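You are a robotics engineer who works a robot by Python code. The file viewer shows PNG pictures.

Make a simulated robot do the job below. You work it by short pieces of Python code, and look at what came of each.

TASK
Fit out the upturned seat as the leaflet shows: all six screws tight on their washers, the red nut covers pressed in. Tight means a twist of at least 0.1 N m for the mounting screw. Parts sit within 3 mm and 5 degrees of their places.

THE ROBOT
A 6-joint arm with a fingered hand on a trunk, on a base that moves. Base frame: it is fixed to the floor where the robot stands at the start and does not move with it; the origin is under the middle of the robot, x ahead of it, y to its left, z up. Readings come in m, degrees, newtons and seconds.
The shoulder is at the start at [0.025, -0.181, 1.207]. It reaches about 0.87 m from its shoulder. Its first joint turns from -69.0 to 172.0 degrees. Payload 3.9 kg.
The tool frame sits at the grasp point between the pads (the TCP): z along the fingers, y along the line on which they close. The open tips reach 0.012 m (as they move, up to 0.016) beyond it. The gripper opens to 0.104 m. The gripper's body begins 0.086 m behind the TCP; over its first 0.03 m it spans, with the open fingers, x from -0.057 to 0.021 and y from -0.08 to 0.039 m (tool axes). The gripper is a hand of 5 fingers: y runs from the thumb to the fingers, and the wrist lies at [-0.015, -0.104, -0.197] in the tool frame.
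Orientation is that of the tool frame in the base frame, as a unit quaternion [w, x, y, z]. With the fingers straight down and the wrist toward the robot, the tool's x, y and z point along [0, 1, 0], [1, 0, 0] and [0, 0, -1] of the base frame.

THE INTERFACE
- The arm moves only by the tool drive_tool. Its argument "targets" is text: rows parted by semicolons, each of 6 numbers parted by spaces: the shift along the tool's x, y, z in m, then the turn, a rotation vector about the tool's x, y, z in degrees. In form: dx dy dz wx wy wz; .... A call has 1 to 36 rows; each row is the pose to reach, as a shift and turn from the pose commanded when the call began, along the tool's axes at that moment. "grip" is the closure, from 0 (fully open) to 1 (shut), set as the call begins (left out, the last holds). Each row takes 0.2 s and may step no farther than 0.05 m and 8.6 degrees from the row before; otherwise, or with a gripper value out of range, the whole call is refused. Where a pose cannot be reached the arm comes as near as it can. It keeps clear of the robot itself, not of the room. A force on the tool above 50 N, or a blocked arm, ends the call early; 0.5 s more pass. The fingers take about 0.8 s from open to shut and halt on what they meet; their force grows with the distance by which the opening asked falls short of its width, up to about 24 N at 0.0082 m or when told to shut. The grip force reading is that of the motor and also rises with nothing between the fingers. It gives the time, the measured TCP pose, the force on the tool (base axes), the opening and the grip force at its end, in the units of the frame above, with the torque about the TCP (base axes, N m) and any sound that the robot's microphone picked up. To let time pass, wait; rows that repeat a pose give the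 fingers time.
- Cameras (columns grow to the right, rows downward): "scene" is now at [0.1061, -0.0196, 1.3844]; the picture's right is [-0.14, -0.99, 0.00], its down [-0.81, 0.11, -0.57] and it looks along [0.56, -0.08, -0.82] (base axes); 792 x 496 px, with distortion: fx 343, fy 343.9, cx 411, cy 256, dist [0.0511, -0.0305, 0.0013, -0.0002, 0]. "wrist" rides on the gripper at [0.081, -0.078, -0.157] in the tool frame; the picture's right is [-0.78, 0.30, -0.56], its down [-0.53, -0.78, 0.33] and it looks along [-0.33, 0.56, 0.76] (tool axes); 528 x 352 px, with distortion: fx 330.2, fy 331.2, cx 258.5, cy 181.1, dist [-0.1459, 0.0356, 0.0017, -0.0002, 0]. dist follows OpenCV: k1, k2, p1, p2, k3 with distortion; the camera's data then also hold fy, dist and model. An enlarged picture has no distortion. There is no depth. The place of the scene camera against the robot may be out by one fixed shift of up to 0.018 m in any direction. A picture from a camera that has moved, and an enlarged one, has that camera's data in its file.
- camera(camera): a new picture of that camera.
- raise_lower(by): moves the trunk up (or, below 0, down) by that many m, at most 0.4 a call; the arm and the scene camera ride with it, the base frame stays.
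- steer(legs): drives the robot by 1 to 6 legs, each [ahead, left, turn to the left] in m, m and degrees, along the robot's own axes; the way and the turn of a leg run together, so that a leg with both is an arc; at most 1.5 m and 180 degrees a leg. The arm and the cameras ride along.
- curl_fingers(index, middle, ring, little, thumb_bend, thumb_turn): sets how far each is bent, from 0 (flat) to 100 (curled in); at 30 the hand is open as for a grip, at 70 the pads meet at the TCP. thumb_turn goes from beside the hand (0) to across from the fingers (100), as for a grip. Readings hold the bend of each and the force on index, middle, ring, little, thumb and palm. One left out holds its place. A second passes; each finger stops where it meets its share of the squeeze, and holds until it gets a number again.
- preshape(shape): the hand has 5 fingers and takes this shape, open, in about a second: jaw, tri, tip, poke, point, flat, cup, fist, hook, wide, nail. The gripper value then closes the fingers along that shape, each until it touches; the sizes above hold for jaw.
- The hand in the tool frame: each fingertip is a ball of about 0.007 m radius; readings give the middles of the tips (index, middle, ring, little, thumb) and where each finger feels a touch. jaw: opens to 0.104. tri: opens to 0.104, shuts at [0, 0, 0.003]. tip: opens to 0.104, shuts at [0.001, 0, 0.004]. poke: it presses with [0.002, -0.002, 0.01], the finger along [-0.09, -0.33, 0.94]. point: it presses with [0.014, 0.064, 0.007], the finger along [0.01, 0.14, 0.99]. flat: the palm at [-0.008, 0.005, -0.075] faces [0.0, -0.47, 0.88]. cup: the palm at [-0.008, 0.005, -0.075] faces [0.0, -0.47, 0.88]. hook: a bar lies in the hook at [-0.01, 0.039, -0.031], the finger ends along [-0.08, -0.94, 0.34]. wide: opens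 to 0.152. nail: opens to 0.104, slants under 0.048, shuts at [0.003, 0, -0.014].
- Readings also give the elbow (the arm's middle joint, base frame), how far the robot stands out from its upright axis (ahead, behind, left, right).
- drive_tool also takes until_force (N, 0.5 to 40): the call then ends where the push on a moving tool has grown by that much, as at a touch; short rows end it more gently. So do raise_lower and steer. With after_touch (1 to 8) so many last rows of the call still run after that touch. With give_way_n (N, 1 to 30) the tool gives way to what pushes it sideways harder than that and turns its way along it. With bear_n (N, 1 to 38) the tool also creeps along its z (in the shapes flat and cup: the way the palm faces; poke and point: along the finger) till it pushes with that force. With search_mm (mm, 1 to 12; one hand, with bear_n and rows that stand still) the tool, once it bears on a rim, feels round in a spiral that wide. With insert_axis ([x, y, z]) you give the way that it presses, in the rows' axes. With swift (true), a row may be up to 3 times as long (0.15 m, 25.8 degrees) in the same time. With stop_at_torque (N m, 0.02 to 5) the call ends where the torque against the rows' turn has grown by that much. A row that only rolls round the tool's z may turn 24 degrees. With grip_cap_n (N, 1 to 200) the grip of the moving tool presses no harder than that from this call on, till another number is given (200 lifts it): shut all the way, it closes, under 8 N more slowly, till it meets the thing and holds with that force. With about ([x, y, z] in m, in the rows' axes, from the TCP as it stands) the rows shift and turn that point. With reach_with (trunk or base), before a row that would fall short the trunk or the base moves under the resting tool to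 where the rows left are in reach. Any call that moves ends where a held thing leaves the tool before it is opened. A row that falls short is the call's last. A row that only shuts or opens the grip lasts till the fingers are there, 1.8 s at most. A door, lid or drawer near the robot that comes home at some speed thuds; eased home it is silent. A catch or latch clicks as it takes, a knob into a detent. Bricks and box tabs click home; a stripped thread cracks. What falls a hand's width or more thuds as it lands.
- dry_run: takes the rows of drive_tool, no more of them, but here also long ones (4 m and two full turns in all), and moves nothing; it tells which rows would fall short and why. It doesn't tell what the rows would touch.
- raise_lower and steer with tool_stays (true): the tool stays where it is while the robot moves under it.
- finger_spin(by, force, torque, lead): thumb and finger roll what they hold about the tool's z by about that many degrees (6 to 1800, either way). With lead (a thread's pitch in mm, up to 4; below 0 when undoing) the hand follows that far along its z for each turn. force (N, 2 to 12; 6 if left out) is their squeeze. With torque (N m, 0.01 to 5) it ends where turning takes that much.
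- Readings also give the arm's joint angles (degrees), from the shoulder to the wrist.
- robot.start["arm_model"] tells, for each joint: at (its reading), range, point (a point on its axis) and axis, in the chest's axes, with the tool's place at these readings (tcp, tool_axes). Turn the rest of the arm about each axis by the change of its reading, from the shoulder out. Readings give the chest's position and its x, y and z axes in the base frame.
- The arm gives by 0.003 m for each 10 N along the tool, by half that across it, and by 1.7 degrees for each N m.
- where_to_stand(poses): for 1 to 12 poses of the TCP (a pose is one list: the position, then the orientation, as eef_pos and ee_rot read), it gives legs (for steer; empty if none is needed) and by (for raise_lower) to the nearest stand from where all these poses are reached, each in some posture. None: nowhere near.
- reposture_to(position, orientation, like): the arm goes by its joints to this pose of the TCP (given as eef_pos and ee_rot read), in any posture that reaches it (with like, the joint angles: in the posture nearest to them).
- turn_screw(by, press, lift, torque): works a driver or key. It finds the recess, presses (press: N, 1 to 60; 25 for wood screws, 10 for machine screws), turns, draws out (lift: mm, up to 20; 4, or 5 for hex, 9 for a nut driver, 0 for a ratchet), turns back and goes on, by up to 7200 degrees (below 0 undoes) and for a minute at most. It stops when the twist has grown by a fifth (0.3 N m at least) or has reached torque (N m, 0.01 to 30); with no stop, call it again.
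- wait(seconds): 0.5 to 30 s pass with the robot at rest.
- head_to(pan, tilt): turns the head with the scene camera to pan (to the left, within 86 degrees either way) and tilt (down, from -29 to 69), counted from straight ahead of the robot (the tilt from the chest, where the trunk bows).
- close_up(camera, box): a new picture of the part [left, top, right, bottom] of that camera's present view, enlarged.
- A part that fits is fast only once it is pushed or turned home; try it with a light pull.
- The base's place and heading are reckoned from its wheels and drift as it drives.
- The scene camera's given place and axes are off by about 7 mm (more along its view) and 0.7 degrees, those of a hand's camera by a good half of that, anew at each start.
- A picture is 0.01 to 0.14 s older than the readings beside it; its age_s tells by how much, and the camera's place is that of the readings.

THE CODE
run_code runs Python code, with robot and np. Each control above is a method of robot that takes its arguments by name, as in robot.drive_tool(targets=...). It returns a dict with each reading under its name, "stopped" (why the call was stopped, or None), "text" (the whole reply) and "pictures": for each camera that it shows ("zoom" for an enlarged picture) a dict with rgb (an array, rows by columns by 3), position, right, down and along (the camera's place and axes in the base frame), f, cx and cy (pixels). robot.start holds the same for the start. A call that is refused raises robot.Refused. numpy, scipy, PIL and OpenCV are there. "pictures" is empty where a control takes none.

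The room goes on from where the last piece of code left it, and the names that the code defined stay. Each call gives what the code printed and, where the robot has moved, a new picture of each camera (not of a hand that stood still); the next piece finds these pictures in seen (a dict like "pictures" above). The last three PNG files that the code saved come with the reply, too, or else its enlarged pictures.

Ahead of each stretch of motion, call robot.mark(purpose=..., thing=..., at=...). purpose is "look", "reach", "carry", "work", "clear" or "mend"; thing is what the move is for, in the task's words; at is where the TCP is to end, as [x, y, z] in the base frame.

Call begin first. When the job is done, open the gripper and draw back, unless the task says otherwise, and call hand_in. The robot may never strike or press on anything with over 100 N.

Request:
begin()

```text
The code runs in /workdir/runs/start0.
clock: 0.0
eef_pos: [0.3723, -0.6656, 1.1843]
ee_rot: [-0.001, 0.708, 0.707, 0.0]
force: [0.2, 0.4, -0.1]
wrist_torque: [-0.01, -0.01, -0.02]
grip_width: 0.1034
grip_force: 0.0
shape: jaw
bend: [30.0, 30.0, 30.0, 30.0, 30.0, 97.0]
finger forces: [0.0, 0.1, 0.0, 0.0, 0.1, 0.0]
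fingertips: [[0.0069, 0.0581, 0.0027], [-0.0106, 0.0587, 0.0039], [-0.0278, 0.059, -0.0005], [-0.0437, 0.0573, -0.0196], [0.0003, -0.0594, 0.0029]]
joint angles: [41.4, 88.7, 0.0, 76.1, 88.3, -90.7, -14.0]
elbow: [0.0533, -0.5116, 1.2182]
trunk travel left (down, up): [-0.312, 0.145]
robot x, y, heading: [-0.0008, 0.0014, -0.0]
stands out: [0.449, 0.286, 0.284, 0.728]
chest position: [-0.0147, -0.0061, 1.207]
chest axes: [[0.9984, 0.0003, -0.0571], [0.0, 1.0, 0.0047], [0.0571, -0.0047, 0.9984]]
head pan, tilt: [-8.2, 52.0]
at 0 s; pictures: scene, wrist
```

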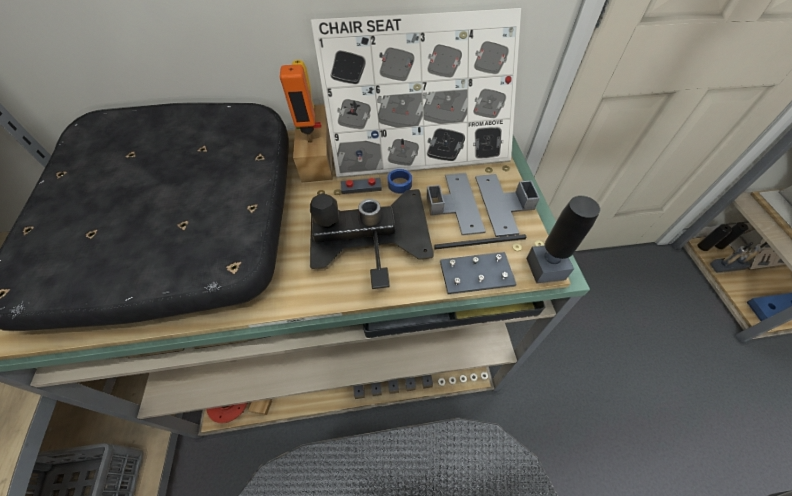

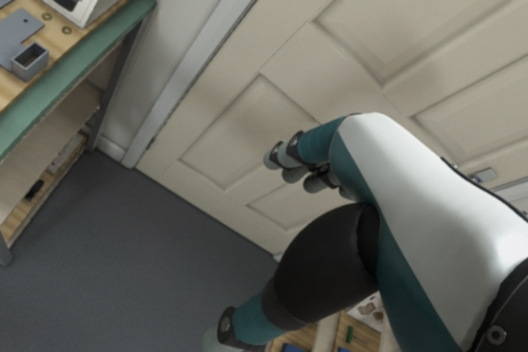

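```python
import numpy as np, json
from PIL import Image
print({k:v for k,v in robot.start.items() if k not in ('pictures','text')})
print({c:{k:v for k,v in p.items() if k!='rgb'} for c,p in robot.start['pictures'].items()})
r=robot.close_up(camera='scene',box=[305,0,530,180])
z=r['pictures']['zoom']
print(z['rgb'].shape,{k:v for k,v in z.items() if k!='rgb'})
print(r['text'])
```

```text
{'stopped': None, 'clock': 0.0, 'eef_pos': [0.3723, -0.6656, 1.1843], 'ee_rot': [-0.001, 0.708, 0.707, 0.0], 'force': [0.2, 0.4, -0.1], 'wrist_torque': [-0.01, -0.01, -0.02], 'grip_width': 0.1034, 'grip_force': 0.0, 'shape': 'jaw', 'bend': [30.0, 30.0, 30.0, 30.0, 30.0, 97.0], 'finger forces': [0.0, 0.1, 0.0, 0.0, 0.1, 0.0], 'fingertips': [[0.0069, 0.0581, 0.0027], [-0.0106, 0.0587, 0.0039], [-0.0278, 0.059, -0.0005], [-0.0437, 0.0573, -0.0196], [0.0003, -0.0594, 0.0029]], 'joint angles': [41.4, 88.7, 0.0, 76.1, 88.3, -90.7, -14.0], 'elbow': [0.0533, -0.5116, 1.2182], 'trunk travel left (down, up)': [-0.312, 0.145], 'robot x, y, heading': [-0.0008, 0.0014, -0.0], 'stands out': [0.449, 0.286, 0.284, 0.728], 'chest position': [-0.0147, -0.0061, 1.207], 'chest axes': [[0.9984, 0.0003, -0.0571], [0.0, 1.0, 0.0047], [0.0571, -0.0047, 0.9984]], 'head pan, tilt': [-8.2, 52.0], 'arm_model': {'at': [41.35, 88.72, 0.0, 76.15, 88.32, -90.74, -13.98], 'range': [[-66.0, 170.0], [-23.0, 147.0], [0.0, 0.0], [2.0, 144.0], [-164.0, 164.0], [-115.0, 115.0], [-172.0, 172.0]], 'point': [[0.0395, -0.1059, 0.0016], [0.0395, -0.1756, 0.0019], [0.0409, -0.2748, 0.0007], [0.0667, -0.5064, 0.0176], [0.1328, -0.5583, 0.0745], [0.2722, -0.6671, 0.197], [0.3078, -0.6674, 0.1551]], 'axis': [[-0.0003, -1.0, 0.0047], [-0.7504, -0.0029, -0.661], [0.0, 0.0, 0.0], [-0.6608, -0.0187, 0.7503], [0.7321, -0.2366, 0.6388],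 [-0.1849, -0.9716, -0.1479], [0.6461, -0.0067, -0.7632]], 'slides': [False, False, False, False, False, False, False], 'tcp': [0.3877, -0.6537, 0.0059], 'tool_axes': [[0.0005, 1.0, -0.0084], [0.9984, 0.0, 0.0567], [0.0567, -0.0084, -0.9984]]}}
{'scene': {'position': array([ 0.1061, -0.0196,  1.3844]), 'right': array([-0.1421, -0.9899,  0.0034]), 'down': array([-0.8143,  0.1149, -0.569 ]), 'along': array([ 0.5628, -0.0836, -0.8223]), 'f': 343.0, 'cx': 411.0, 'cy': 256.0, 'fy': 343.9, 'dist': array([ 0.0511, -0.0305,  0.0013, -0.0002,  0.    ]), 'model': 'radial', 'age_s': 0.09}, 'wrist': {'position': array([ 0.2977, -0.5837,  1.3415]), 'right': array([ 0.2944, -0.7769,  0.5564]), 'down': array([-0.7775, -0.5334, -0.3333]), 'along': array([ 0.5558, -0.3345, -0.7611]), 'f': 330.2, 'cx': 258.5, 'cy': 181.1, 'fy': 331.2, 'dist': array([-0.1459,  0.0356,  0.0017, -0.0002,  0.    ]), 'model': 'radial', 'age_s': 0.075}}
(498, 792, 3) {'position': array([ 0.1061, -0.0196,  1.3844]), 'right': array([-0.1421, -0.9899,  0.0034]), 'down': array([-0.8143,  0.1149, -0.569 ]), 'along': array([ 0.5628, -0.0836, -0.8223]), 'f': 970.5, 'cx': 377.6, 'cy': 711.3, 'age_s': 0.09}
2.83 times; it has an f, cx and cy of its own
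at 0 s; pictures: 002_zoom.png
```

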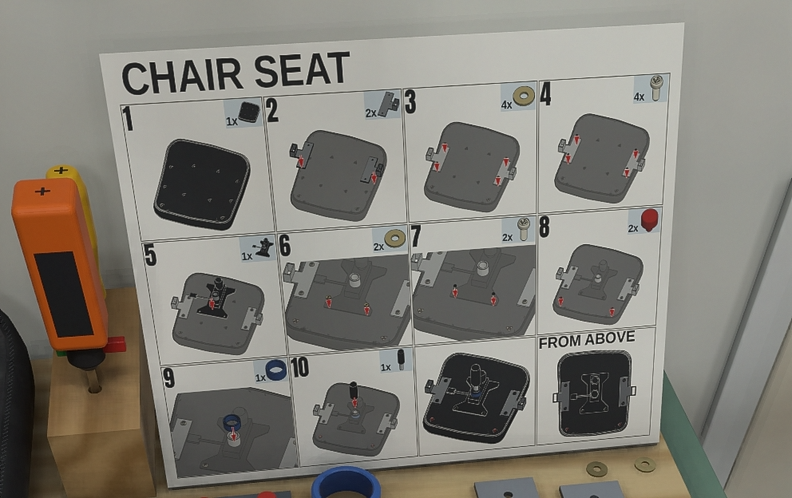

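```python
def zoom(box,name=None,cam='scene'):
    r=robot.close_up(camera=cam,box=[int(b) for b in box]); z=r['pictures']['zoom']
    if name: Image.fromarray(z['rgb']).save(name)
    return z
z=zoom([315,25,425,92],'a.png')
z=zoom([415,20,525,90],'b.png')
z=zoom([322,78,428,140],'c.png')
```

```text
at 0 s; pictures: a.png, b.png, c.png
```

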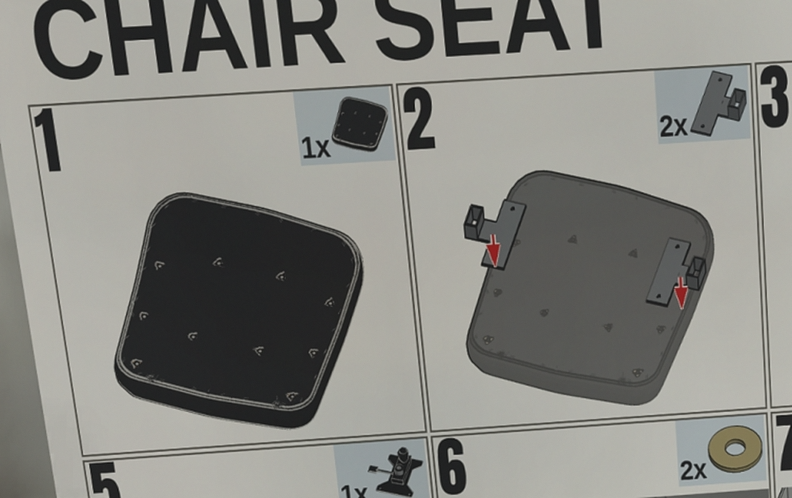

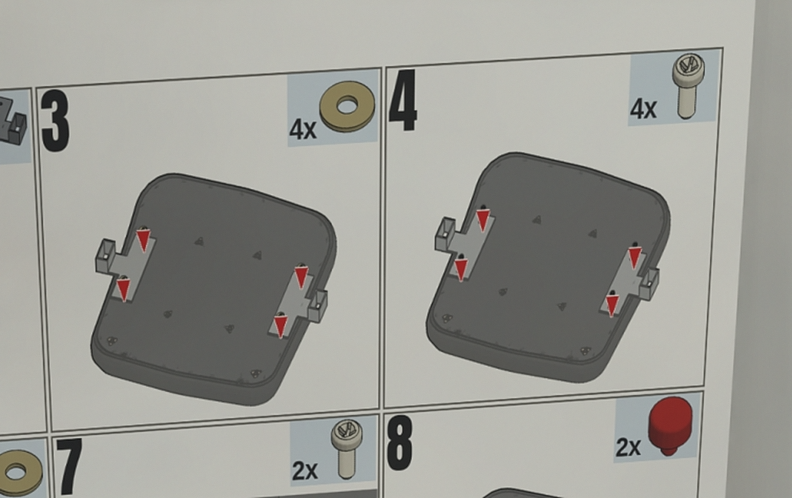

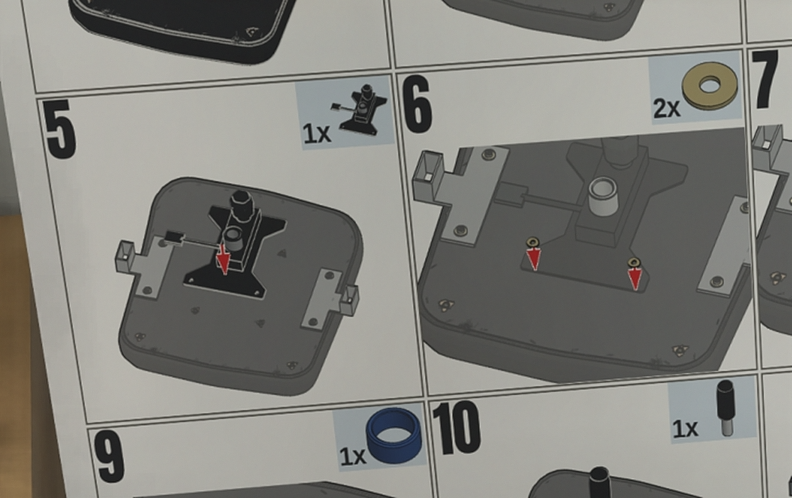

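```python
z=zoom([415,72,525,135],'a.png')
z=zoom([328,122,428,180],'b.png')
z=zoom([418,115,518,172],'c.png')
```

```text
at 0 s; pictures: a.png, b.png, c.png
```

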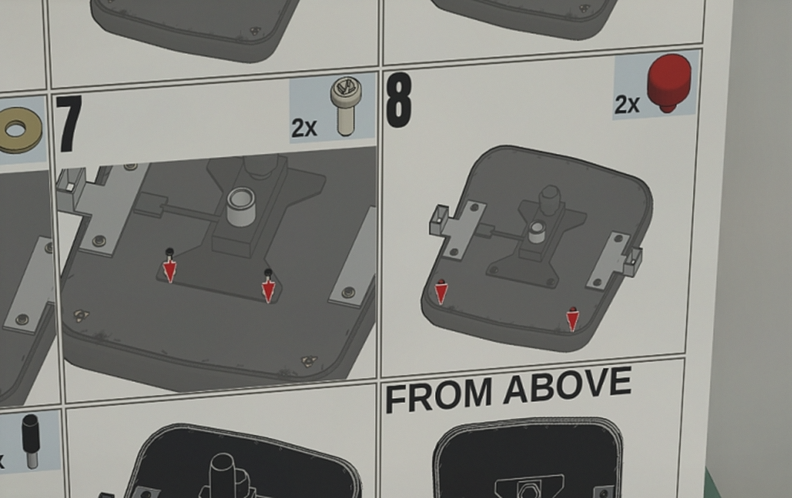

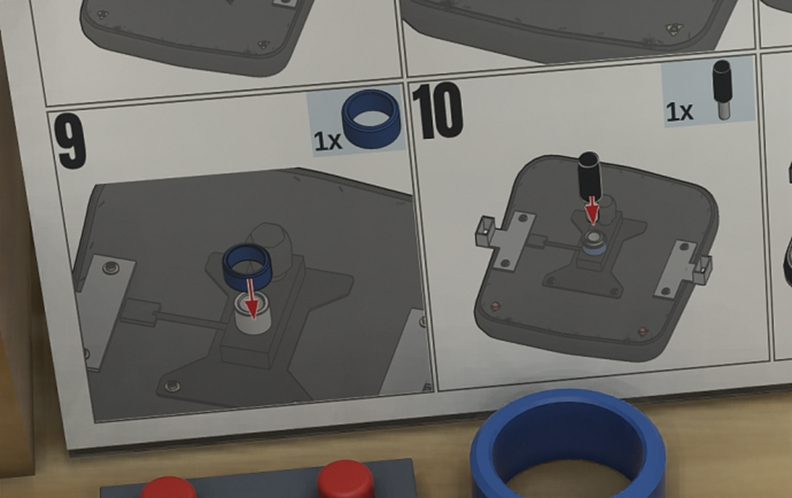

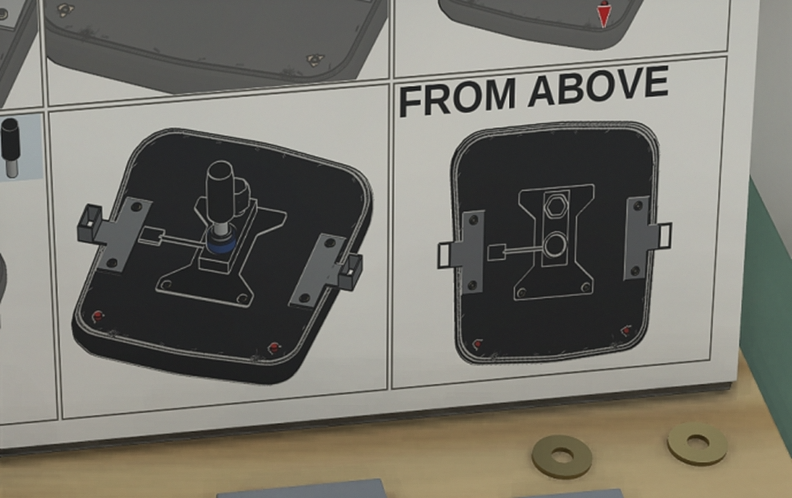

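```python
z=zoom([295,160,455,300],'a.png')
z=zoom([415,155,615,305],'b.png')
z=zoom([0,90,310,340],'c.png')
```

```text
at 0 s; pictures: a.png, b.png, c.png
```

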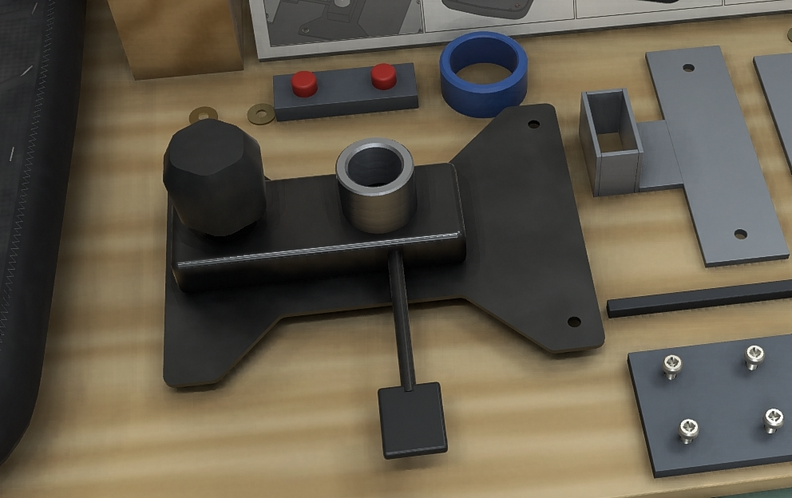

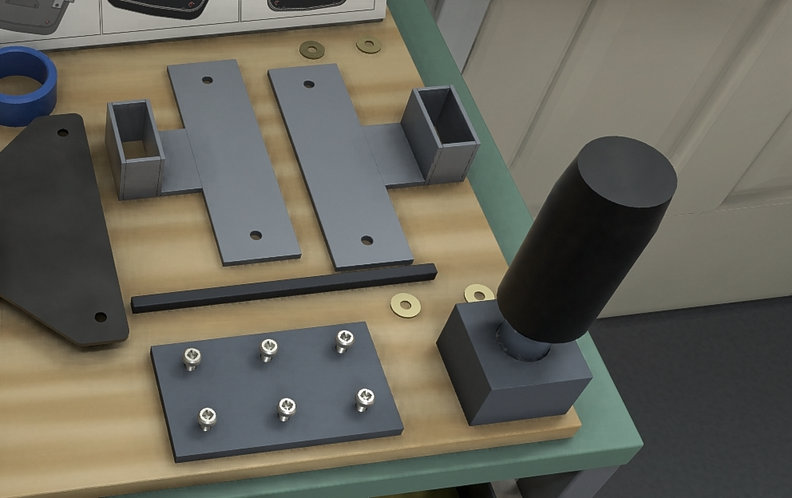

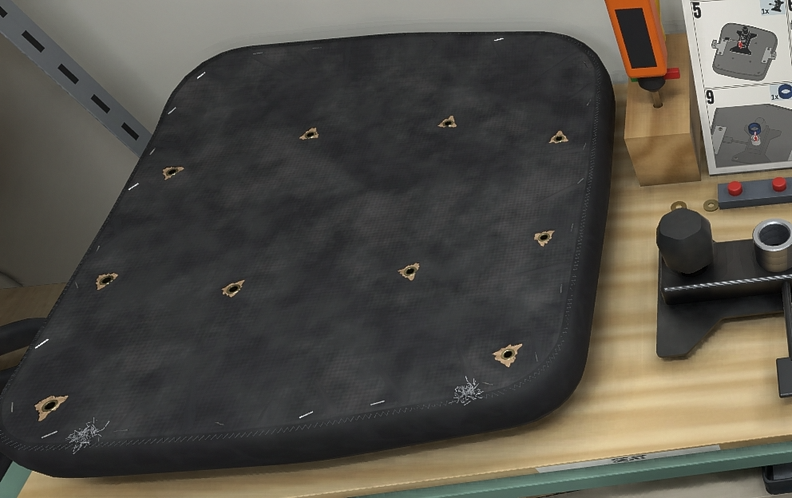

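```python
z=zoom([250,50,370,190],'a.png')
z=zoom([305,165,425,215],'b.png')
z=zoom([430,235,560,300],'c.png')
```

```text
at 0 s; pictures: a.png, b.png, c.png
```

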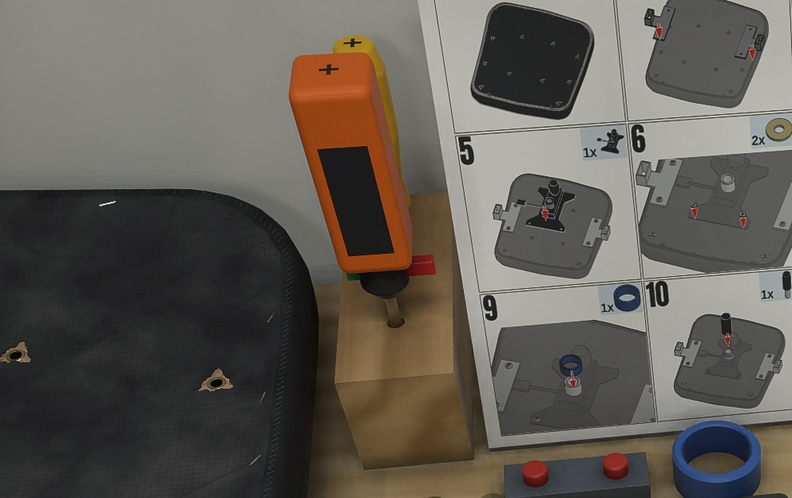

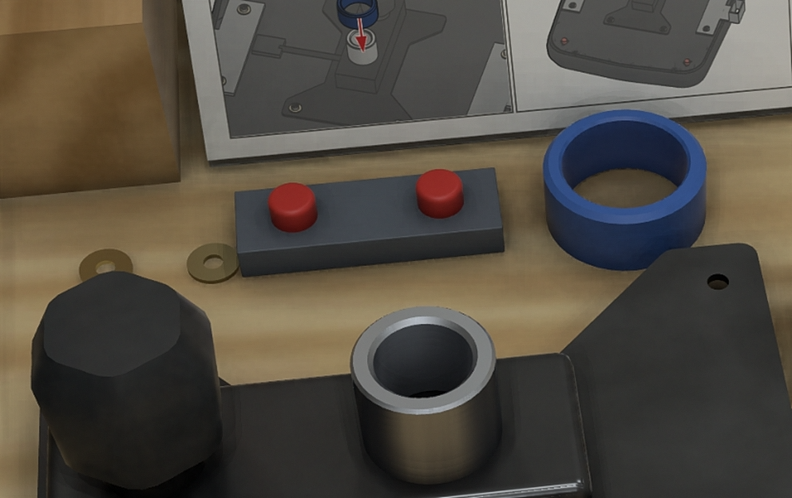

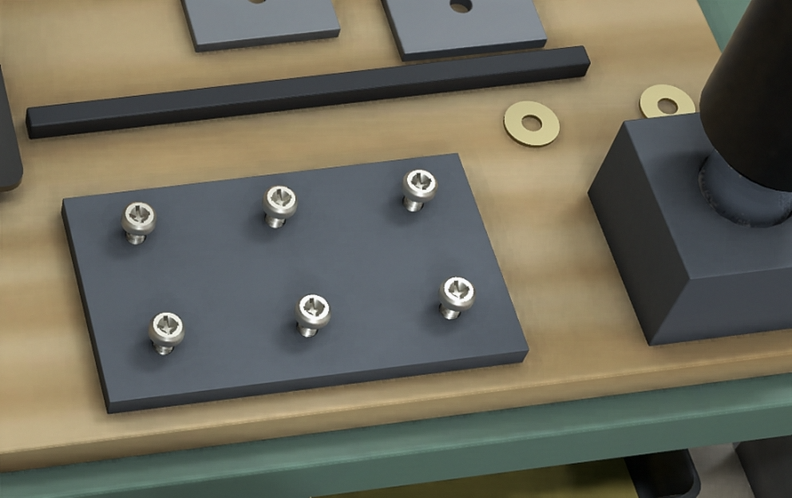

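```python
import cv2
from scipy.spatial.transform import Rotation as Rot
np.set_printoptions(precision=4,suppress=True,linewidth=150)
def camR(p):
    R=np.array([p['right'],p['down'],p['along']],float).T
    u,s,vt=np.linalg.svd(R); return u@vt
def K(p): return np.array([[p['f'],0,p['cx']],[0,p.get('fy',p['f']),p['cy']],[0,0,1.]])
def D(p): return np.array(p['dist'],float) if 'dist' in p else np.zeros(5)
def nrm(p,uv):
    x=cv2.undistortPointsIter(np.array(uv,float).reshape(-1,1,2),K(p),D(p),None,None,(3,100,1e-10)).reshape(-1,2)
    return np.c_[x,np.ones(len(x))]
def ray(p,uv):
    d=camR(p)@nrm(p,uv)[0]; return np.array(p['position'],float),d/np.linalg.norm(d)
def onz(p,uv,z):
    o,d=ray(p,uv); return o+d*(z-o[2])/d[2]
def tri(*obs):
    A=np.zeros((3,3));b=np.zeros(3);rs=[ray(p,uv) for p,uv in obs]
    for o,d in rs:
        M=np.eye(3)-np.outer(d,d);A+=M;b+=M@o
    X=np.linalg.solve(A,b)
    return X,[float(np.linalg.norm(np.cross(X-o,d))) for o,d in rs]
def proj(p,X):
    X=np.array(X,float).reshape(-1,3); Xc=(X-p['position'])@camR(p)
    return cv2.projectPoints(Xc,np.zeros(3),np.zeros(3),K(p),D(p))[0].reshape(-1,2)
zw=zoom([0,0,165,110],'a.png','wrist')
zs=zoom([455,150,565,220],'b.png')
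print({k:v for k,v in zw.items() if k!='rgb'},zw['rgb'].shape)
```

```text
{'position': array([ 0.2977, -0.5837,  1.3415]), 'right': array([ 0.2944, -0.7769,  0.5564]), 'down': array([-0.7775, -0.5334, -0.3333]), 'along': array([ 0.5558, -0.3345, -0.7611]), 'f': 867.5, 'cx': 777.3, 'cy': 544.2, 'age_s': 0.075} (354, 528, 3)
at 0 s; pictures: a.png, b.png
```

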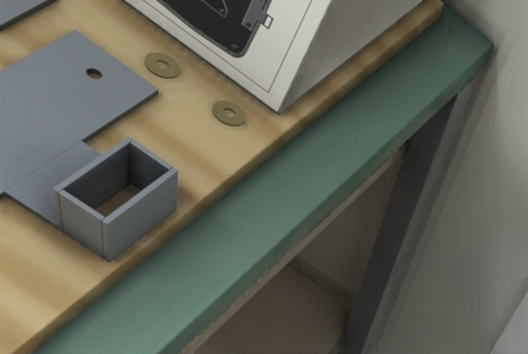

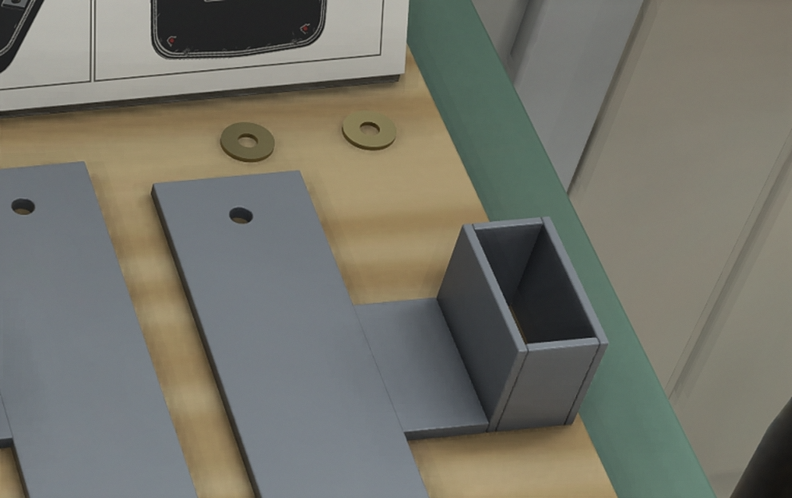

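```python
for a,b in [((247,141),(162,65)),((369,129),(229,113)),((241,214),(94,73)),((300,171),(158,92)),((608,343),(106,226)),((550,218),(178,171)),((465,224),(129,139)),((522,350),(55,188))]:
    print(tri((zs,a),(zw,b)))
S0=robot.start['pictures']['scene']
```

```text
(array([ 0.7243, -0.3032,  0.81  ]), [0.0015122605918246174, 0.0015122605918245064])
(array([ 0.7238, -0.3464,  0.8104]), [0.0016470867729158278, 0.0016470867729158685])
(array([ 0.6854, -0.2894,  0.8145]), [0.001256054295074709, 0.0012560542950747337])
(array([ 0.703 , -0.3153,  0.8132]), [0.002039072613273719, 0.002039072613273778])
(array([ 0.583 , -0.3691,  0.8466]), [0.0013687438554770013, 0.0013687438554772118])
(array([ 0.638 , -0.3701,  0.8466]), [0.0008908955946436305, 0.0008908955946437969])
(array([ 0.6384, -0.3428,  0.8463]), [0.0015568046047353113, 0.0015568046047353982])
(array([ 0.5843, -0.342 ,  0.8473]), [0.00040692917727535314, 0.00040692917727548335])
at 0 s; pictures: none, as the robot has not moved
```

```python
def ortho(p,z,xr,yr,res=0.001,grid=0.05,name=None):
    xs=np.arange(xr[1],xr[0],-res); ys=np.arange(yr[1],yr[0],-res)
    Xg,Yg=np.meshgrid(xs,ys,indexing='ij')
    uv=proj(p,np.c_[Xg.ravel(),Yg.ravel(),np.full(Xg.size,z)]).reshape(len(xs),len(ys),2).astype(np.float32)
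    im=cv2.remap(np.ascontiguousarray(p['rgb']),uv[...,0],uv[...,1],cv2.INTER_CUBIC)
    if grid:
        ov=im.copy()
        for x in np.arange(np.ceil(xr[0]/grid)*grid,xr[1],grid):
            i=int(round((xr[1]-x)/res)); cv2.line(ov,(0,i),(im.shape[1],i),(0,255,255),1); cv2.putText(im,'%.3f'%x,(2,i-2),0,0.35,(255,255,0),1);cv2.putText(ov,'%.3f'%x,(2,i-2),0,0.35,(255,255,0),1)
        for y in np.arange(np.ceil(yr[0]/grid)*grid,yr[1],grid):
            j=int(round((yr[1]-y)/res)); cv2.line(ov,(j,0),(j,im.shape[0]),(0,255,255),1); cv2.putText(im,'%.3f'%y,(j+2,10),0,0.35,(255,255,0),1);cv2.putText(ov,'%.3f'%y,(j+2,10),0,0.35,(255,255,0),1)
        im=cv2.addWeighted(im,0.75,ov,0.25,0)
    if name: Image.fromarray(im).save(name)
    return im
_=ortho(S0,0.808,(0.3,0.95),(-0.5,0.75),0.001,0.1,'a.png')
```

```text
at 0 s; pictures: a.png
```

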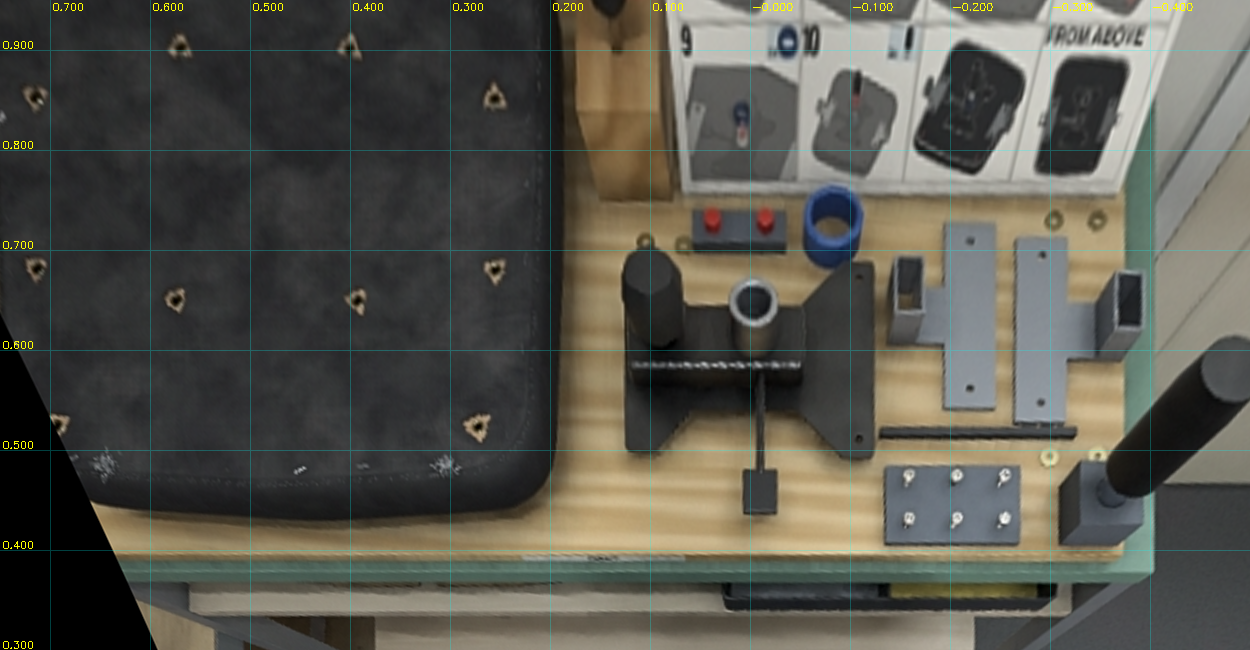

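```python
AM=robot.start['arm_model']
q0=np.array(AM['at']); rng=np.array(AM['range']); PT=np.array(AM['point']); AX=np.array(AM['axis'])
def fk(q,pts=False):
    R=np.eye(3);t=np.zeros(3);P=[]
    for i in range(7):
        P.append(R@PT[i]+t)
        if i==2: continue
        a=AX[i]/np.linalg.norm(AX[i])
        Ri=Rot.from_rotvec(a*np.radians(q[i]-q0[i])).as_matrix()
        t=t+R@(PT[i]-Ri@PT[i]); R=R@Ri
    p=R@np.array(AM['tcp'])+t; Rt=R@np.array(AM['tool_axes']).T
    return (p,Rt,np.array(P)) if pts else (p,Rt)
def Rdown(yaw):
    # tool z down, tool y pointing at heading yaw (deg) in base frame
    c,s=np.cos(np.radians(yaw)),np.sin(np.radians(yaw))
    y=np.array([c,s,0]);z=np.array([0,0,-1.]);return np.c_[np.cross(y,z),y,z]
def quat(R):
    q=Rot.from_matrix(R).as_quat();return [q[3],q[0],q[1],q[2]]
def Rq(q): return Rot.from_quat([q[1],q[2],q[3],q[0]]).as_matrix()
print(fk(q0), Rq(robot.start['ee_rot']))
def wts(L):
    r=robot.where_to_stand(poses=[[float(v) for v in list(p)+quat(Rdown(y))] for p,y in L]); return r['text']
print(wts([((0.62,-0.355,0.83),90)]))
print(wts([((0.635,-0.15,0.83),90)]))
print(wts([((0.68,0.68,0.91),90)]))
print(wts([((0.75,0.62,0.89),45)]))
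print(wts([((0.75,0.62,0.89),45),((0.72,-0.35,0.81),-30)]))
print(wts([((0.75,0.62,1.08),45),((0.43,-0.25,1.0),-30),((0.78,0.12,1.15),0)]))
print(wts([((0.78,0.12,1.15),0)]))
```

```text
(array([ 0.3877, -0.6537,  0.0059]), array([[ 0.0005,  0.9984,  0.0567],
       [ 1.    ,  0.    , -0.0084],
       [-0.0084,  0.0567, -0.9984]])) [[ 0.0014  1.     -0.0014]
 [ 1.     -0.0014  0.0014]
 [ 0.0014 -0.0014 -1.    ]]
legs: [[0.075, -0.075, 0.0]]
by: -0.2
legs: [[0.075, 0.0, 0.0], [0.0, 0.0, 15.0]]
by: -0.1
legs: [[0.075, 0.375, 0.0], [0.0, 0.0, 60.0]]
by: -0.1
legs: [[0.075, 0.3, 0.0], [0.0, 0.0, 60.0]]
by: -0.1
legs: [[0.075, 0.075, 0.0], [0.0, 0.0, 90.0]]
by: -0.1
legs: [[0.0, 0.375, 0.0], [0.0, 0.0, 60.0]]
by: -0.1
legs: [[0.075, 0.15, 0.0], [0.0, 0.0, 30.0]]
by: 0.0
at 0 s; pictures: scene, wrist
```

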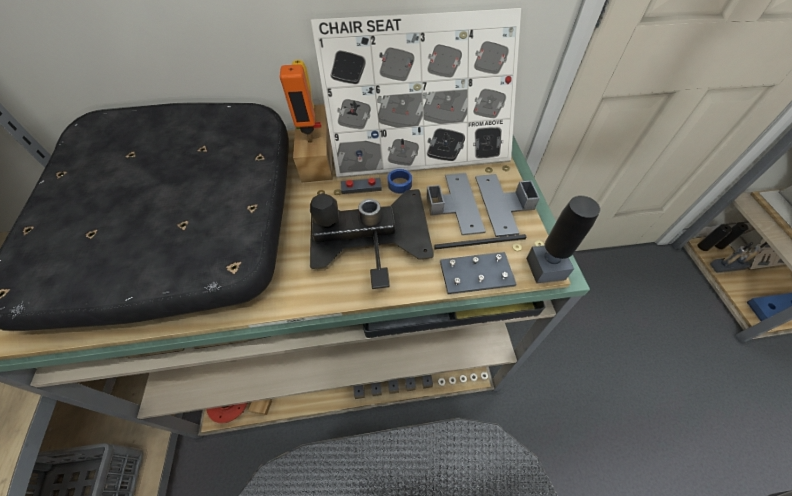

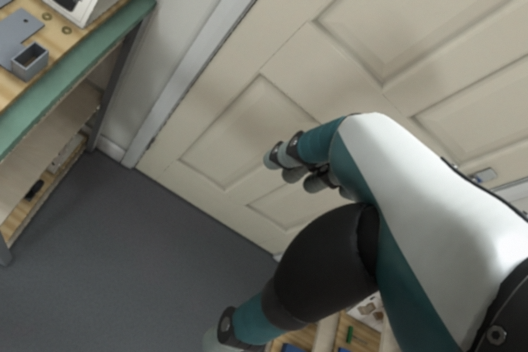

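```python
from scipy.optimize import least_squares
IDX=[0,1,3,4,5,6]
def rodr(a,t):
    Kx=np.array([[0,-a[2],a[1]],[a[2],0,-a[0]],[-a[1],a[0],0]]);return np.eye(3)+np.sin(t)*Kx+(1-np.cos(t))*Kx@Kx
AXn=np.array([a/np.linalg.norm(a) if np.linalg.norm(a)>0 else a for a in AX])
TCP0=np.array(AM['tcp']); RT0=np.array(AM['tool_axes']).T
u,s,vt=np.linalg.svd(RT0);RT0=u@vt
def fkj(q):
    R=np.eye(3);t=np.zeros(3);P=[];A=[]
    for i in IDX:
        P.append(R@PT[i]+t);A.append(R@AXn[i])
        Ri=rodr(AXn[i],np.radians(q[i]-q0[i]))
        t=t+R@(PT[i]-Ri@PT[i]); R=R@Ri
    p=R@TCP0+t;P=np.array(P);A=np.array(A)
    J=np.r_[np.cross(A,p-P).T,A.T*0.2]
    return p,R@RT0,J,P
def ik(p,R,qs,it=40):
    q=np.array(qs,float)
    for k in range(it):
        pc,Rc,J,P=fkj(q)
        e=np.r_[p-pc,0.2*cv2.Rodrigues(R@Rc.T)[0].ravel()]
        n=np.linalg.norm(e)
        if n<2e-4: break
        if n>0.1: e*=0.1/n
        dq=J.T@np.linalg.solve(J@J.T+1e-4*np.eye(6),e)
        q[IDX]+=np.degrees(dq); q=np.clip(q,rng[:,0],rng[:,1])
    return q,n,P
def chest(bx,by,th,cp=(-0.0139,-0.0075,1.207),pitch=3.27):
    Rz=Rot.from_euler('z',th,degrees=True).as_matrix()
    return Rz@np.array(cp)+[bx,by,0],Rz@Rot.from_euler('y',pitch,degrees=True).as_matrix()
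def ikw(p,R,ch,qs=None):
    c,Rc=ch
    q,n,P=ik(Rc.T@(np.array(p)-c),Rc.T@R,q0 if qs is None else qs)
    return q,n,P@Rc.T+c
for (bx,by,th) in [(0.06,0.2,60),(0.06,0.15,75),(0.06,0.25,45)]:
  ch=chest(bx,by,th,(-0.0139,-0.0075,1.15))
  print('stand',bx,by,th)
  for nm,p in [('brL',(0.635,-0.155,0.83)),('brR',(0.61,-0.355,0.83)),('plL',(0.68,0.68,0.91)),('plR',(0.68,0.15,0.91)),('wfar',(0.724,-0.346,0.81)),('wnear',(0.495,-0.348,0.81)),('hFL',(0.75,0.62,0.89)),('hFLd',(0.75,0.62,1.1)),('scr',(0.42,-0.15,1.02)),('drv',(0.78,0.12,1.15))]:
    s=''
    for yaw in range(-135,181,15):
        q,n,P=ikw(p,Rdown(yaw),ch)
        s+=('%5d'%yaw if n<1e-3 else '    .')
    print('%6s'%nm,s)
```

```text
stand 0.06 0.2 60
   brL     .    .    .    .    .    .    .    .    .    .    .    .    .    .    .    .    .    .    .    .    .    .
   brR     .    .    .    .    .    .    .    .    .    .    .    .    .    .    .    .    .    .    .    .    .    .
   plL     .    .    .    .    .    .    .    .    .    0   15   30   45   60   75   90    .    .    .    .    .    .
   plR     .    .    .    .    .    .    .    .    .    .    .    .    .    .    .    .    .    .    .    .    .    .
  wfar     .    .    .    .    .    .    .    .    .    .    .    .    .    .    .    .    .    .    .    .    .    .
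 wnear     .    .    .    .    .    .    .    .    .    .    .    .    .    .    .    .    .    .    .    .    .    .
   hFL     .    .    .    .    .    .    .    .    .    0   15   30   45   60   75    .    .    .    .    .    .    .
  hFLd     .    .    .    .    .    .    .    .    .    .   15   30   45   60    .    .    .    .    .    .    .    .
   scr     .    .    .    .    .    .    .    .    .    .    .    .    .    .    .    .    .    .    .    .    .    .
   drv     .    .    .  -90  -75    .    .    .    .    .    .    .    .    .    .   90    .    .    .    .    .    .
stand 0.06 0.15 75
   brL     .    .    .    .    .    .    .    .    .    .    .    .    .    .    .    .    .    .    .    .    .    .
   brR     .    .    .    .    .    .    .    .    .    .   15   30    .    .    .    .    .    .    .    .    .    .
   plL     .    .    .    .    .    .    .    .    .    0   15   30   45   60   75   90    .    .    .    .    .    .
   plR     .    .    .    .    .    .    .    .    .    .    .    .    .    .    .    .    .    .    .    .    .    .
  wfar     .    .    .    .    .    .    .  -30    .    0    .    .    .    .    .    .    .    .    .    .    .    .
 wnear     .    .    .    .    .    .    .  -30    .    0    .    .    .    .    .    .    .    .    .    .    .    .
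   hFL     .    .    .    .    .    .    .    .    .    0   15   30   45   60   75    .    .    .    .    .    .    .
  hFLd     .    .    .    .    .    .    .    .    .    .   15   30   45   60    .    .    .    .    .    .    .    .
   scr     .    .    .    .    .    .    .    .    .    .    .    .    .    .    .    .    .    .    .    .    .    .
   drv     .    .    .    .    .    .    .    .    .    .    .    .    .    .    .    .    .    .    .    .    .    .
stand 0.06 0.25 45
   brL     .    .    .    .    .    .    .    .    .    .    .    .    .    .    .    .    .    .  135  150  165    .
   brR     .    .    .    .    .    .    .    .    .    .    .    .    .    .    .    .    .    .    .    .    .    .
   plL     .    .    .    .    .    .    .    .    .    .   15   30   45   60   75    .    .    .    .    .    .    .
   plR     . -120 -105  -90  -75  -60    .    .    .    .    .    .    .    .    .    .    .  120  135    .    .    .
  wfar     .    .    .    .    .    .    .    .    .    .    .    .    .    .    .    .    .    .    .    .    .    .
 wnear     .    .    .    .    .    .    .    .    .    .    .    .    .    .    .    .    .    .    .    .    .    .
   hFL     .    .    .    .    .    .    .    .    .    .   15   30   45   60    .    .    .    .    .    .    .    .
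  hFLd     .    .    .    .    .    .    .    .    .    .    .   30   45    .    .    .    .    .    .    .    .    .
   scr     .    .    .    .    .    .    .    .    .    .    .    .    .    .    .    .    .    .    .    .    .    .
   drv     .    . -105  -90  -75  -60  -45  -30  -15    0   15   30   45   60    .    .    .    .    .    .    .    .
at 0 s; pictures: none, as the robot has not moved
```

```python
def rodrN(a,t):
    Kx=np.array([[0,-a[2],a[1]],[a[2],0,-a[0]],[-a[1],a[0],0]]);return np.eye(3)+np.sin(t)[:,None,None]*Kx+(1-np.cos(t))[:,None,None]*(Kx@Kx)
def fkN(q):
    N=len(q);R=np.tile(np.eye(3),(N,1,1));t=np.zeros((N,3));P=[];A=[]
    for i in IDX:
        P.append(R@PT[i]+t);A.append(R@AXn[i])
        Ri=rodrN(AXn[i],np.radians(q[:,i]-q0[i]))
        t=t+np.einsum('nij,nj->ni',R,PT[i]-Ri@PT[i]); R=R@Ri
    p=R@TCP0+t;P=np.stack(P,1);A=np.stack(A,1)
    J=np.concatenate([np.cross(A,p[:,None]-P),A*0.2],2).transpose(0,2,1)
    return p,R@RT0,J,P
def ikN(p,R,q,it=60,clip=True):
    q=q.copy()
    for k in range(it):
        pc,Rc,J,P=fkN(q)
        e=np.c_[p-pc,0.2*Rot.from_matrix(R@Rc.transpose(0,2,1)).as_rotvec()]
        n=np.linalg.norm(e,axis=1)
        e*=np.minimum(1,0.08/np.maximum(n,1e-9))[:,None]
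        dq=np.einsum('nji,nj->ni',J,np.linalg.solve(J@J.transpose(0,2,1)+(1e-4+0.02*n**2)[:,None,None]*np.eye(6),e[...,None])[...,0])
        q[:,IDX]+=np.degrees(dq)
        if clip: q=np.clip(q,rng[:,0],rng[:,1])
        else: q=(q+180)%360-180
    return q,n,P
rs=np.random.RandomState(0)
def allsol(p,R,ch,N=60):
    c,Rc=ch; qs=rng[:,0]+rs.rand(N,7)*(rng[:,1]-rng[:,0])
    q,n,P=ikN(np.tile(Rc.T@(np.array(p)-c),(N,1)),np.tile(Rc.T@R,(N,1,1)),qs,clip=False)
    out=[]
    for qq in q[n<5e-4]:
        if not any(np.abs(qq-o).max()<3 for o in out): out.append(qq)
    return out
def marg(q): return np.minimum(q-rng[:,0],rng[:,1]-q)[IDX].min()
ch=chest(0.06,0.2,60,(-0.0139,-0.0075,1.15))
for p,y in [((0.635,-0.155,0.83),0),((0.635,-0.155,0.83),90),((0.724,-0.346,0.81),-30),((0.68,0.15,0.91),0),((0.68,0.15,0.91),90),((0.75,0.62,0.89),45)]:
    print(p,y)
    for q in sorted(allsol(p,Rdown(y),ch),key=lambda q:-marg(q))[:3]: print('   ',q.round(0),round(marg(q)))
```

```text
(0.635, -0.155, 0.83) 0
(0.635, -0.155, 0.83) 90
    [  64.   99.    0.  -45. -129.   90.   23.] -47
    [ 31.  85.   0. -47. -96. 103.  16.] -49
(0.724, -0.346, 0.81) -30
    [ -6.  76.   0. -21. 123. -48. -32.] -23
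    [ 96. 103.   0. -25.  12. -29. -22.] -27
    [  99.  115.    0.  -31. -155.   26.  135.] -33
(0.68, 0.15, 0.91) 0
(0.68, 0.15, 0.91) 90
(0.75, 0.62, 0.89) 45
    [ 65.  13.   0.  46.   4. -71.   5.] 36
    [  65.   26.    0.   41. -165.   68.  175.] -3
    [-71. 154.   0.  45.   1.  24. 167.] -7
at 0 s; pictures: none, as the robot has not moved
```

```python
def reachmap(z,cz,yaws=range(-120,151,15),xs=np.arange(0.75,0.24,-0.05),ys=np.arange(0.2,-0.71,-0.1),mm=6,cp=None,pitch=3.27):
    c,Rc=chest(0,0,0,(-0.0139,-0.0075,cz) if cp is None else cp,pitch)
    G=[(x,y,w) for x in xs for y in ys for w in yaws]
    p=np.array([Rc.T@(np.array([x,y,z])-c) for x,y,w in G]);R=np.array([Rc.T@Rdown(w) for x,y,w in G])
    ok=np.zeros(len(G),bool)
    for seed in ([50,30,0,60,20,-70,0],[41,80,0,70,88,-90,-14],[40,20,0,90,10,-90,60],[40,20,0,90,10,-90,-60]):
        q,n,P=ikN(p,R,np.tile(np.array(seed,float),(len(G),1)))
        m=np.minimum(q-rng[:,0],rng[:,1]-q)[:,IDX].min(1)
        ok|=(n<5e-4)&(m>mm)&(q[:,3]>15)&(q[:,5]<0)
    ok=ok.reshape(len(xs),len(ys),-1);yw=np.array(list(yaws))
    print('z',z,'cz',cz);print('     '+''.join('%11.2f'%y for y in ys))
    for i,x in enumerate(xs):
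        print('%.2f '%x+''.join('%11s'%('%d..%d'%(yw[o].min(),yw[o].max()) if o.any() else '.') for o in ok[i]))
reachmap(0.82,1.207);reachmap(0.89,1.207);reachmap(1.1,1.207);reachmap(0.82,1.1)
```

```text
z 0.82 cz 1.207
            0.20       0.10       0.00      -0.10      -0.20      -0.30      -0.40      -0.50      -0.60      -0.70
0.75           .          .          .          .          .          .          .          .          .          .
0.70           .          .     30..30    -30..45    -45..30    -45..15   -30..-15          .          .          .
0.65           .          .     45..60      0..75    -75..60    -75..45    -75..30   -60..-15          .          .
0.60           .          .     60..90    15..105   -105..90   -105..75   -105..45    -90..15   -45..-30          .
0.55           .          .    90..120     30..90   -105..90   -105..90   -120..75   -120..45     -90..0          .
0.50           .          .          .     30..75    -30..75    -90..75   -105..75   -120..60   -120..15   -75..-30
0.45           .          .          .     45..60    -15..75    -90..90    -90..90   -105..75   -120..45  -105..-15
0.40           .          .          .     60..60      0..75    -90..90    -75..90    -90..90   -120..60    -120..0
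0.35           .          .          .          .      0..90   -90..105   -75..105    -90..90   -105..75   -120..15
0.30           .          .          .          .     75..90   -90..105   -75..120   -90..105   -120..90   -120..30
0.25           .          .          .          .   105..105   -90..120   -75..135   120..135    75..105     30..30
z 0.89 cz 1.207
            0.20       0.10       0.00      -0.10      -0.20      -0.30      -0.40      -0.50      -0.60      -0.70
0.75           .          .          .       0..0     -15..0          .          .          .          .          .
0.70           .          .     45..45    -15..45    -60..45    -60..30    -60..15          .          .          .
0.65           .          .     60..75      0..75    -90..75    -90..60    -90..30     -75..0          .          .
0.60           .          .    75..105     15..90    -90..75   -105..90   -105..60    -90..30   -75..-15          .
0.55           .          .          .     30..60    -45..60    -90..75    -90..75   -120..45   -105..15          .
0.50           .          .          .     45..45    -15..60    -75..75    -75..75    -90..75   -120..30   -90..-15
0.45           .          .          .          .    -15..60    -75..75    -60..75    -75..75   -120..45    -120..0
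0.40           .          .          .          .      0..75    -60..90    -75..90    -90..75    -90..60   -120..15
0.35           .          .          .          .     75..90   -60..105   -75..105   -105..90   -105..75   -120..30
0.30           .          .          .          .   105..105   105..120   120..120   105..105     75..90   -120..45
0.25           .          .          .          .          .   120..135   150..150   150..150   105..105     45..45
z 1.1 cz 1.207
            0.20       0.10       0.00      -0.10      -0.20      -0.30      -0.40      -0.50      -0.60      -0.70
0.75           .          .          .    -15..15    -30..15   -15..-15          .          .          .          .
0.70           .          .     45..45    -15..60    -60..45    -60..30    -60..15          .          .          .
0.65           .          .     60..75     15..45    -60..45    -75..60    -90..45     -75..0          .          .
0.60           .          .          .          .          .          .    -60..30   -105..30   -75..-15          .
0.55           .          .          .          .          .          .     15..15    -45..30   -105..15   -45..-45
0.50           .          .          .          .          .          .      0..30    -30..30    -75..30   -90..-15
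0.45           .          .          .          .          .    -15..45    -60..60    -90..45    -90..30    -120..0
0.40           .          .          .          .          .     45..75    -75..75   -105..60   -120..45   -120..15
0.35           .          .          .          .     75..75     75..90     90..90 -120..-105 -120..-120 -120..-105
0.30           .          .          .          .          .   105..105          .          .          .          .
0.25           .          .          .          .          .          .          .          .          .          .
z 0.82 cz 1.1
            0.20       0.10       0.00      -0.10      -0.20      -0.30      -0.40      -0.50      -0.60      -0.70
0.75           .          .          .    -15..15    -30..15     -30..0          .          .          .          .
0.70           .          .     45..45    -15..60    -60..45    -60..30    -60..15          .          .          .
0.65           .          .     60..75     15..90    -90..75    -90..60    -90..45    -75..15          .          .
0.60           .          .    75..105    15..120    -90..75    -90..75   -120..60   -105..30     -75..0          .
0.55           .          .          .     30..45    -30..60    -75..60    -90..60   -120..60   -105..15   -60..-45
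0.50           .          .          .          .    -15..45    -60..60    -60..60    -90..60   -120..30   -90..-15
0.45           .          .          .          .      0..45    -45..75    -60..75    -60..60   -105..45    -120..0
0.40           .          .          .          .     45..75    -15..90    -75..90    -90..75    -90..60   -120..15
0.35           .          .          .          .     75..90    90..105   -90..105   -105..90     60..75   -120..30
0.30           .          .          .          .   105..105   105..120   120..120          .     90..90     45..45
0.25           .          .          .          .          .   135..135          .          .          .          .
at 0 s; pictures: none, as the robot has not moved
```

```python
ZB=0.808
zA=zoom([295,160,455,300]); zB=zoom([415,155,615,305]); zC=zoom([250,50,370,190]); zD=zoom([0,90,310,340]); zE=zoom([430,235,560,300]); zF=zoom([305,165,425,215])
def above(p,uv,xy):
    o,d=ray(p,uv); t=np.dot(np.array(xy)[:2]-o[:2],d[:2])/np.dot(d[:2],d[:2]); return o+t*d
c1=onz(zB,(471,425),ZB);c2=onz(zB,(567,411),ZB);c3=onz(zB,(437,345),ZB);print('stand bottom',c1,c2,c3)
t1=above(zB,(490,391),c1);print('stand top',t1, onz(zB,(591,378),t1[2]),onz(zB,(456,305),t1[2]))
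cc=onz(zB,(522,341),t1[2]);print('col',cc,above(zB,(627,173),cc))
top=above(zB,(627,173),cc);print(onz(zB,(578,170),top[2]),onz(zB,(676,177),top[2]))
b1=onz(zC,(364,469),ZB);b2=onz(zC,(474,460),ZB);bt=above(zC,(335,382),b1);print('block',b1,b2,bt)
h=onz(zC,(396,322),bt[2]);print('hole',h,'top',above(zC,(329,69),h),'body bottom',above(zC,(378,272),h-[0.018,0,0]))
tp=above(zC,(329,69),h)
print([onz(zC,u,tp[2]) for u in [(292,88),(375,84),(368,54),(294,57)]])
print('leaflet',onz(S0,(337,178),ZB),onz(S0,(511,161),ZB))
for n,u in [('w1',(105,268)),('w2',(213,262))]: print(n,onz(zF,u,ZB+.0015))
for n,u in [('w5',(531,123)),('w6',(667,106))]: print(n,onz(zE,u,ZB+.0015))
print('washer dia',onz(zE,(504,124),ZB+.0015)-onz(zE,(559,122),ZB+.0015))
print('screwplate',onz(zE,(108,412),ZB),above(zE,(108,402),onz(zE,(108,412),ZB)))
```

```text
stand bottom [ 0.4039 -0.3098  0.808 ] [ 0.4051 -0.3689  0.808 ] [ 0.4608 -0.3088  0.808 ]
stand top [ 0.4043 -0.3093  0.8448] [ 0.4046 -0.3684  0.8448] [ 0.4639 -0.3107  0.8448]
col [ 0.434  -0.3395  0.8448] [ 0.433  -0.3405  0.9859]
[ 0.438  -0.3184  0.9859] [ 0.4274 -0.3623  0.9859]
block [0.7481 0.1491 0.808 ] [0.7467 0.0769 0.808 ] [0.7483 0.1486 0.8796]
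hole [0.8021 0.1127 0.8796] top [0.8025 0.1108 1.0401] body bottom [0.7843 0.1117 0.9285]
[array([0.7854, 0.1291, 1.0401]), array([0.7836, 0.086 , 1.0401]), array([0.8156, 0.0907, 1.0401]), array([0.8178, 0.1302, 1.0401])]
leaflet [0.7513 0.0659 0.808 ] [ 0.752  -0.3679  0.808 ]
w1 [0.7049 0.1035 0.8095]
w2 [0.7026 0.0659 0.8095]
w5 [ 0.4916 -0.2982  0.8095]
w6 [ 0.4921 -0.3464  0.8095]
washer dia [0.0018 0.0187 0.    ]
screwplate [ 0.4041 -0.1345  0.808 ] [ 0.4043 -0.134   0.8142]
at 0 s; pictures: 028_zoom.png, 029_zoom.png, 030_zoom.png
```

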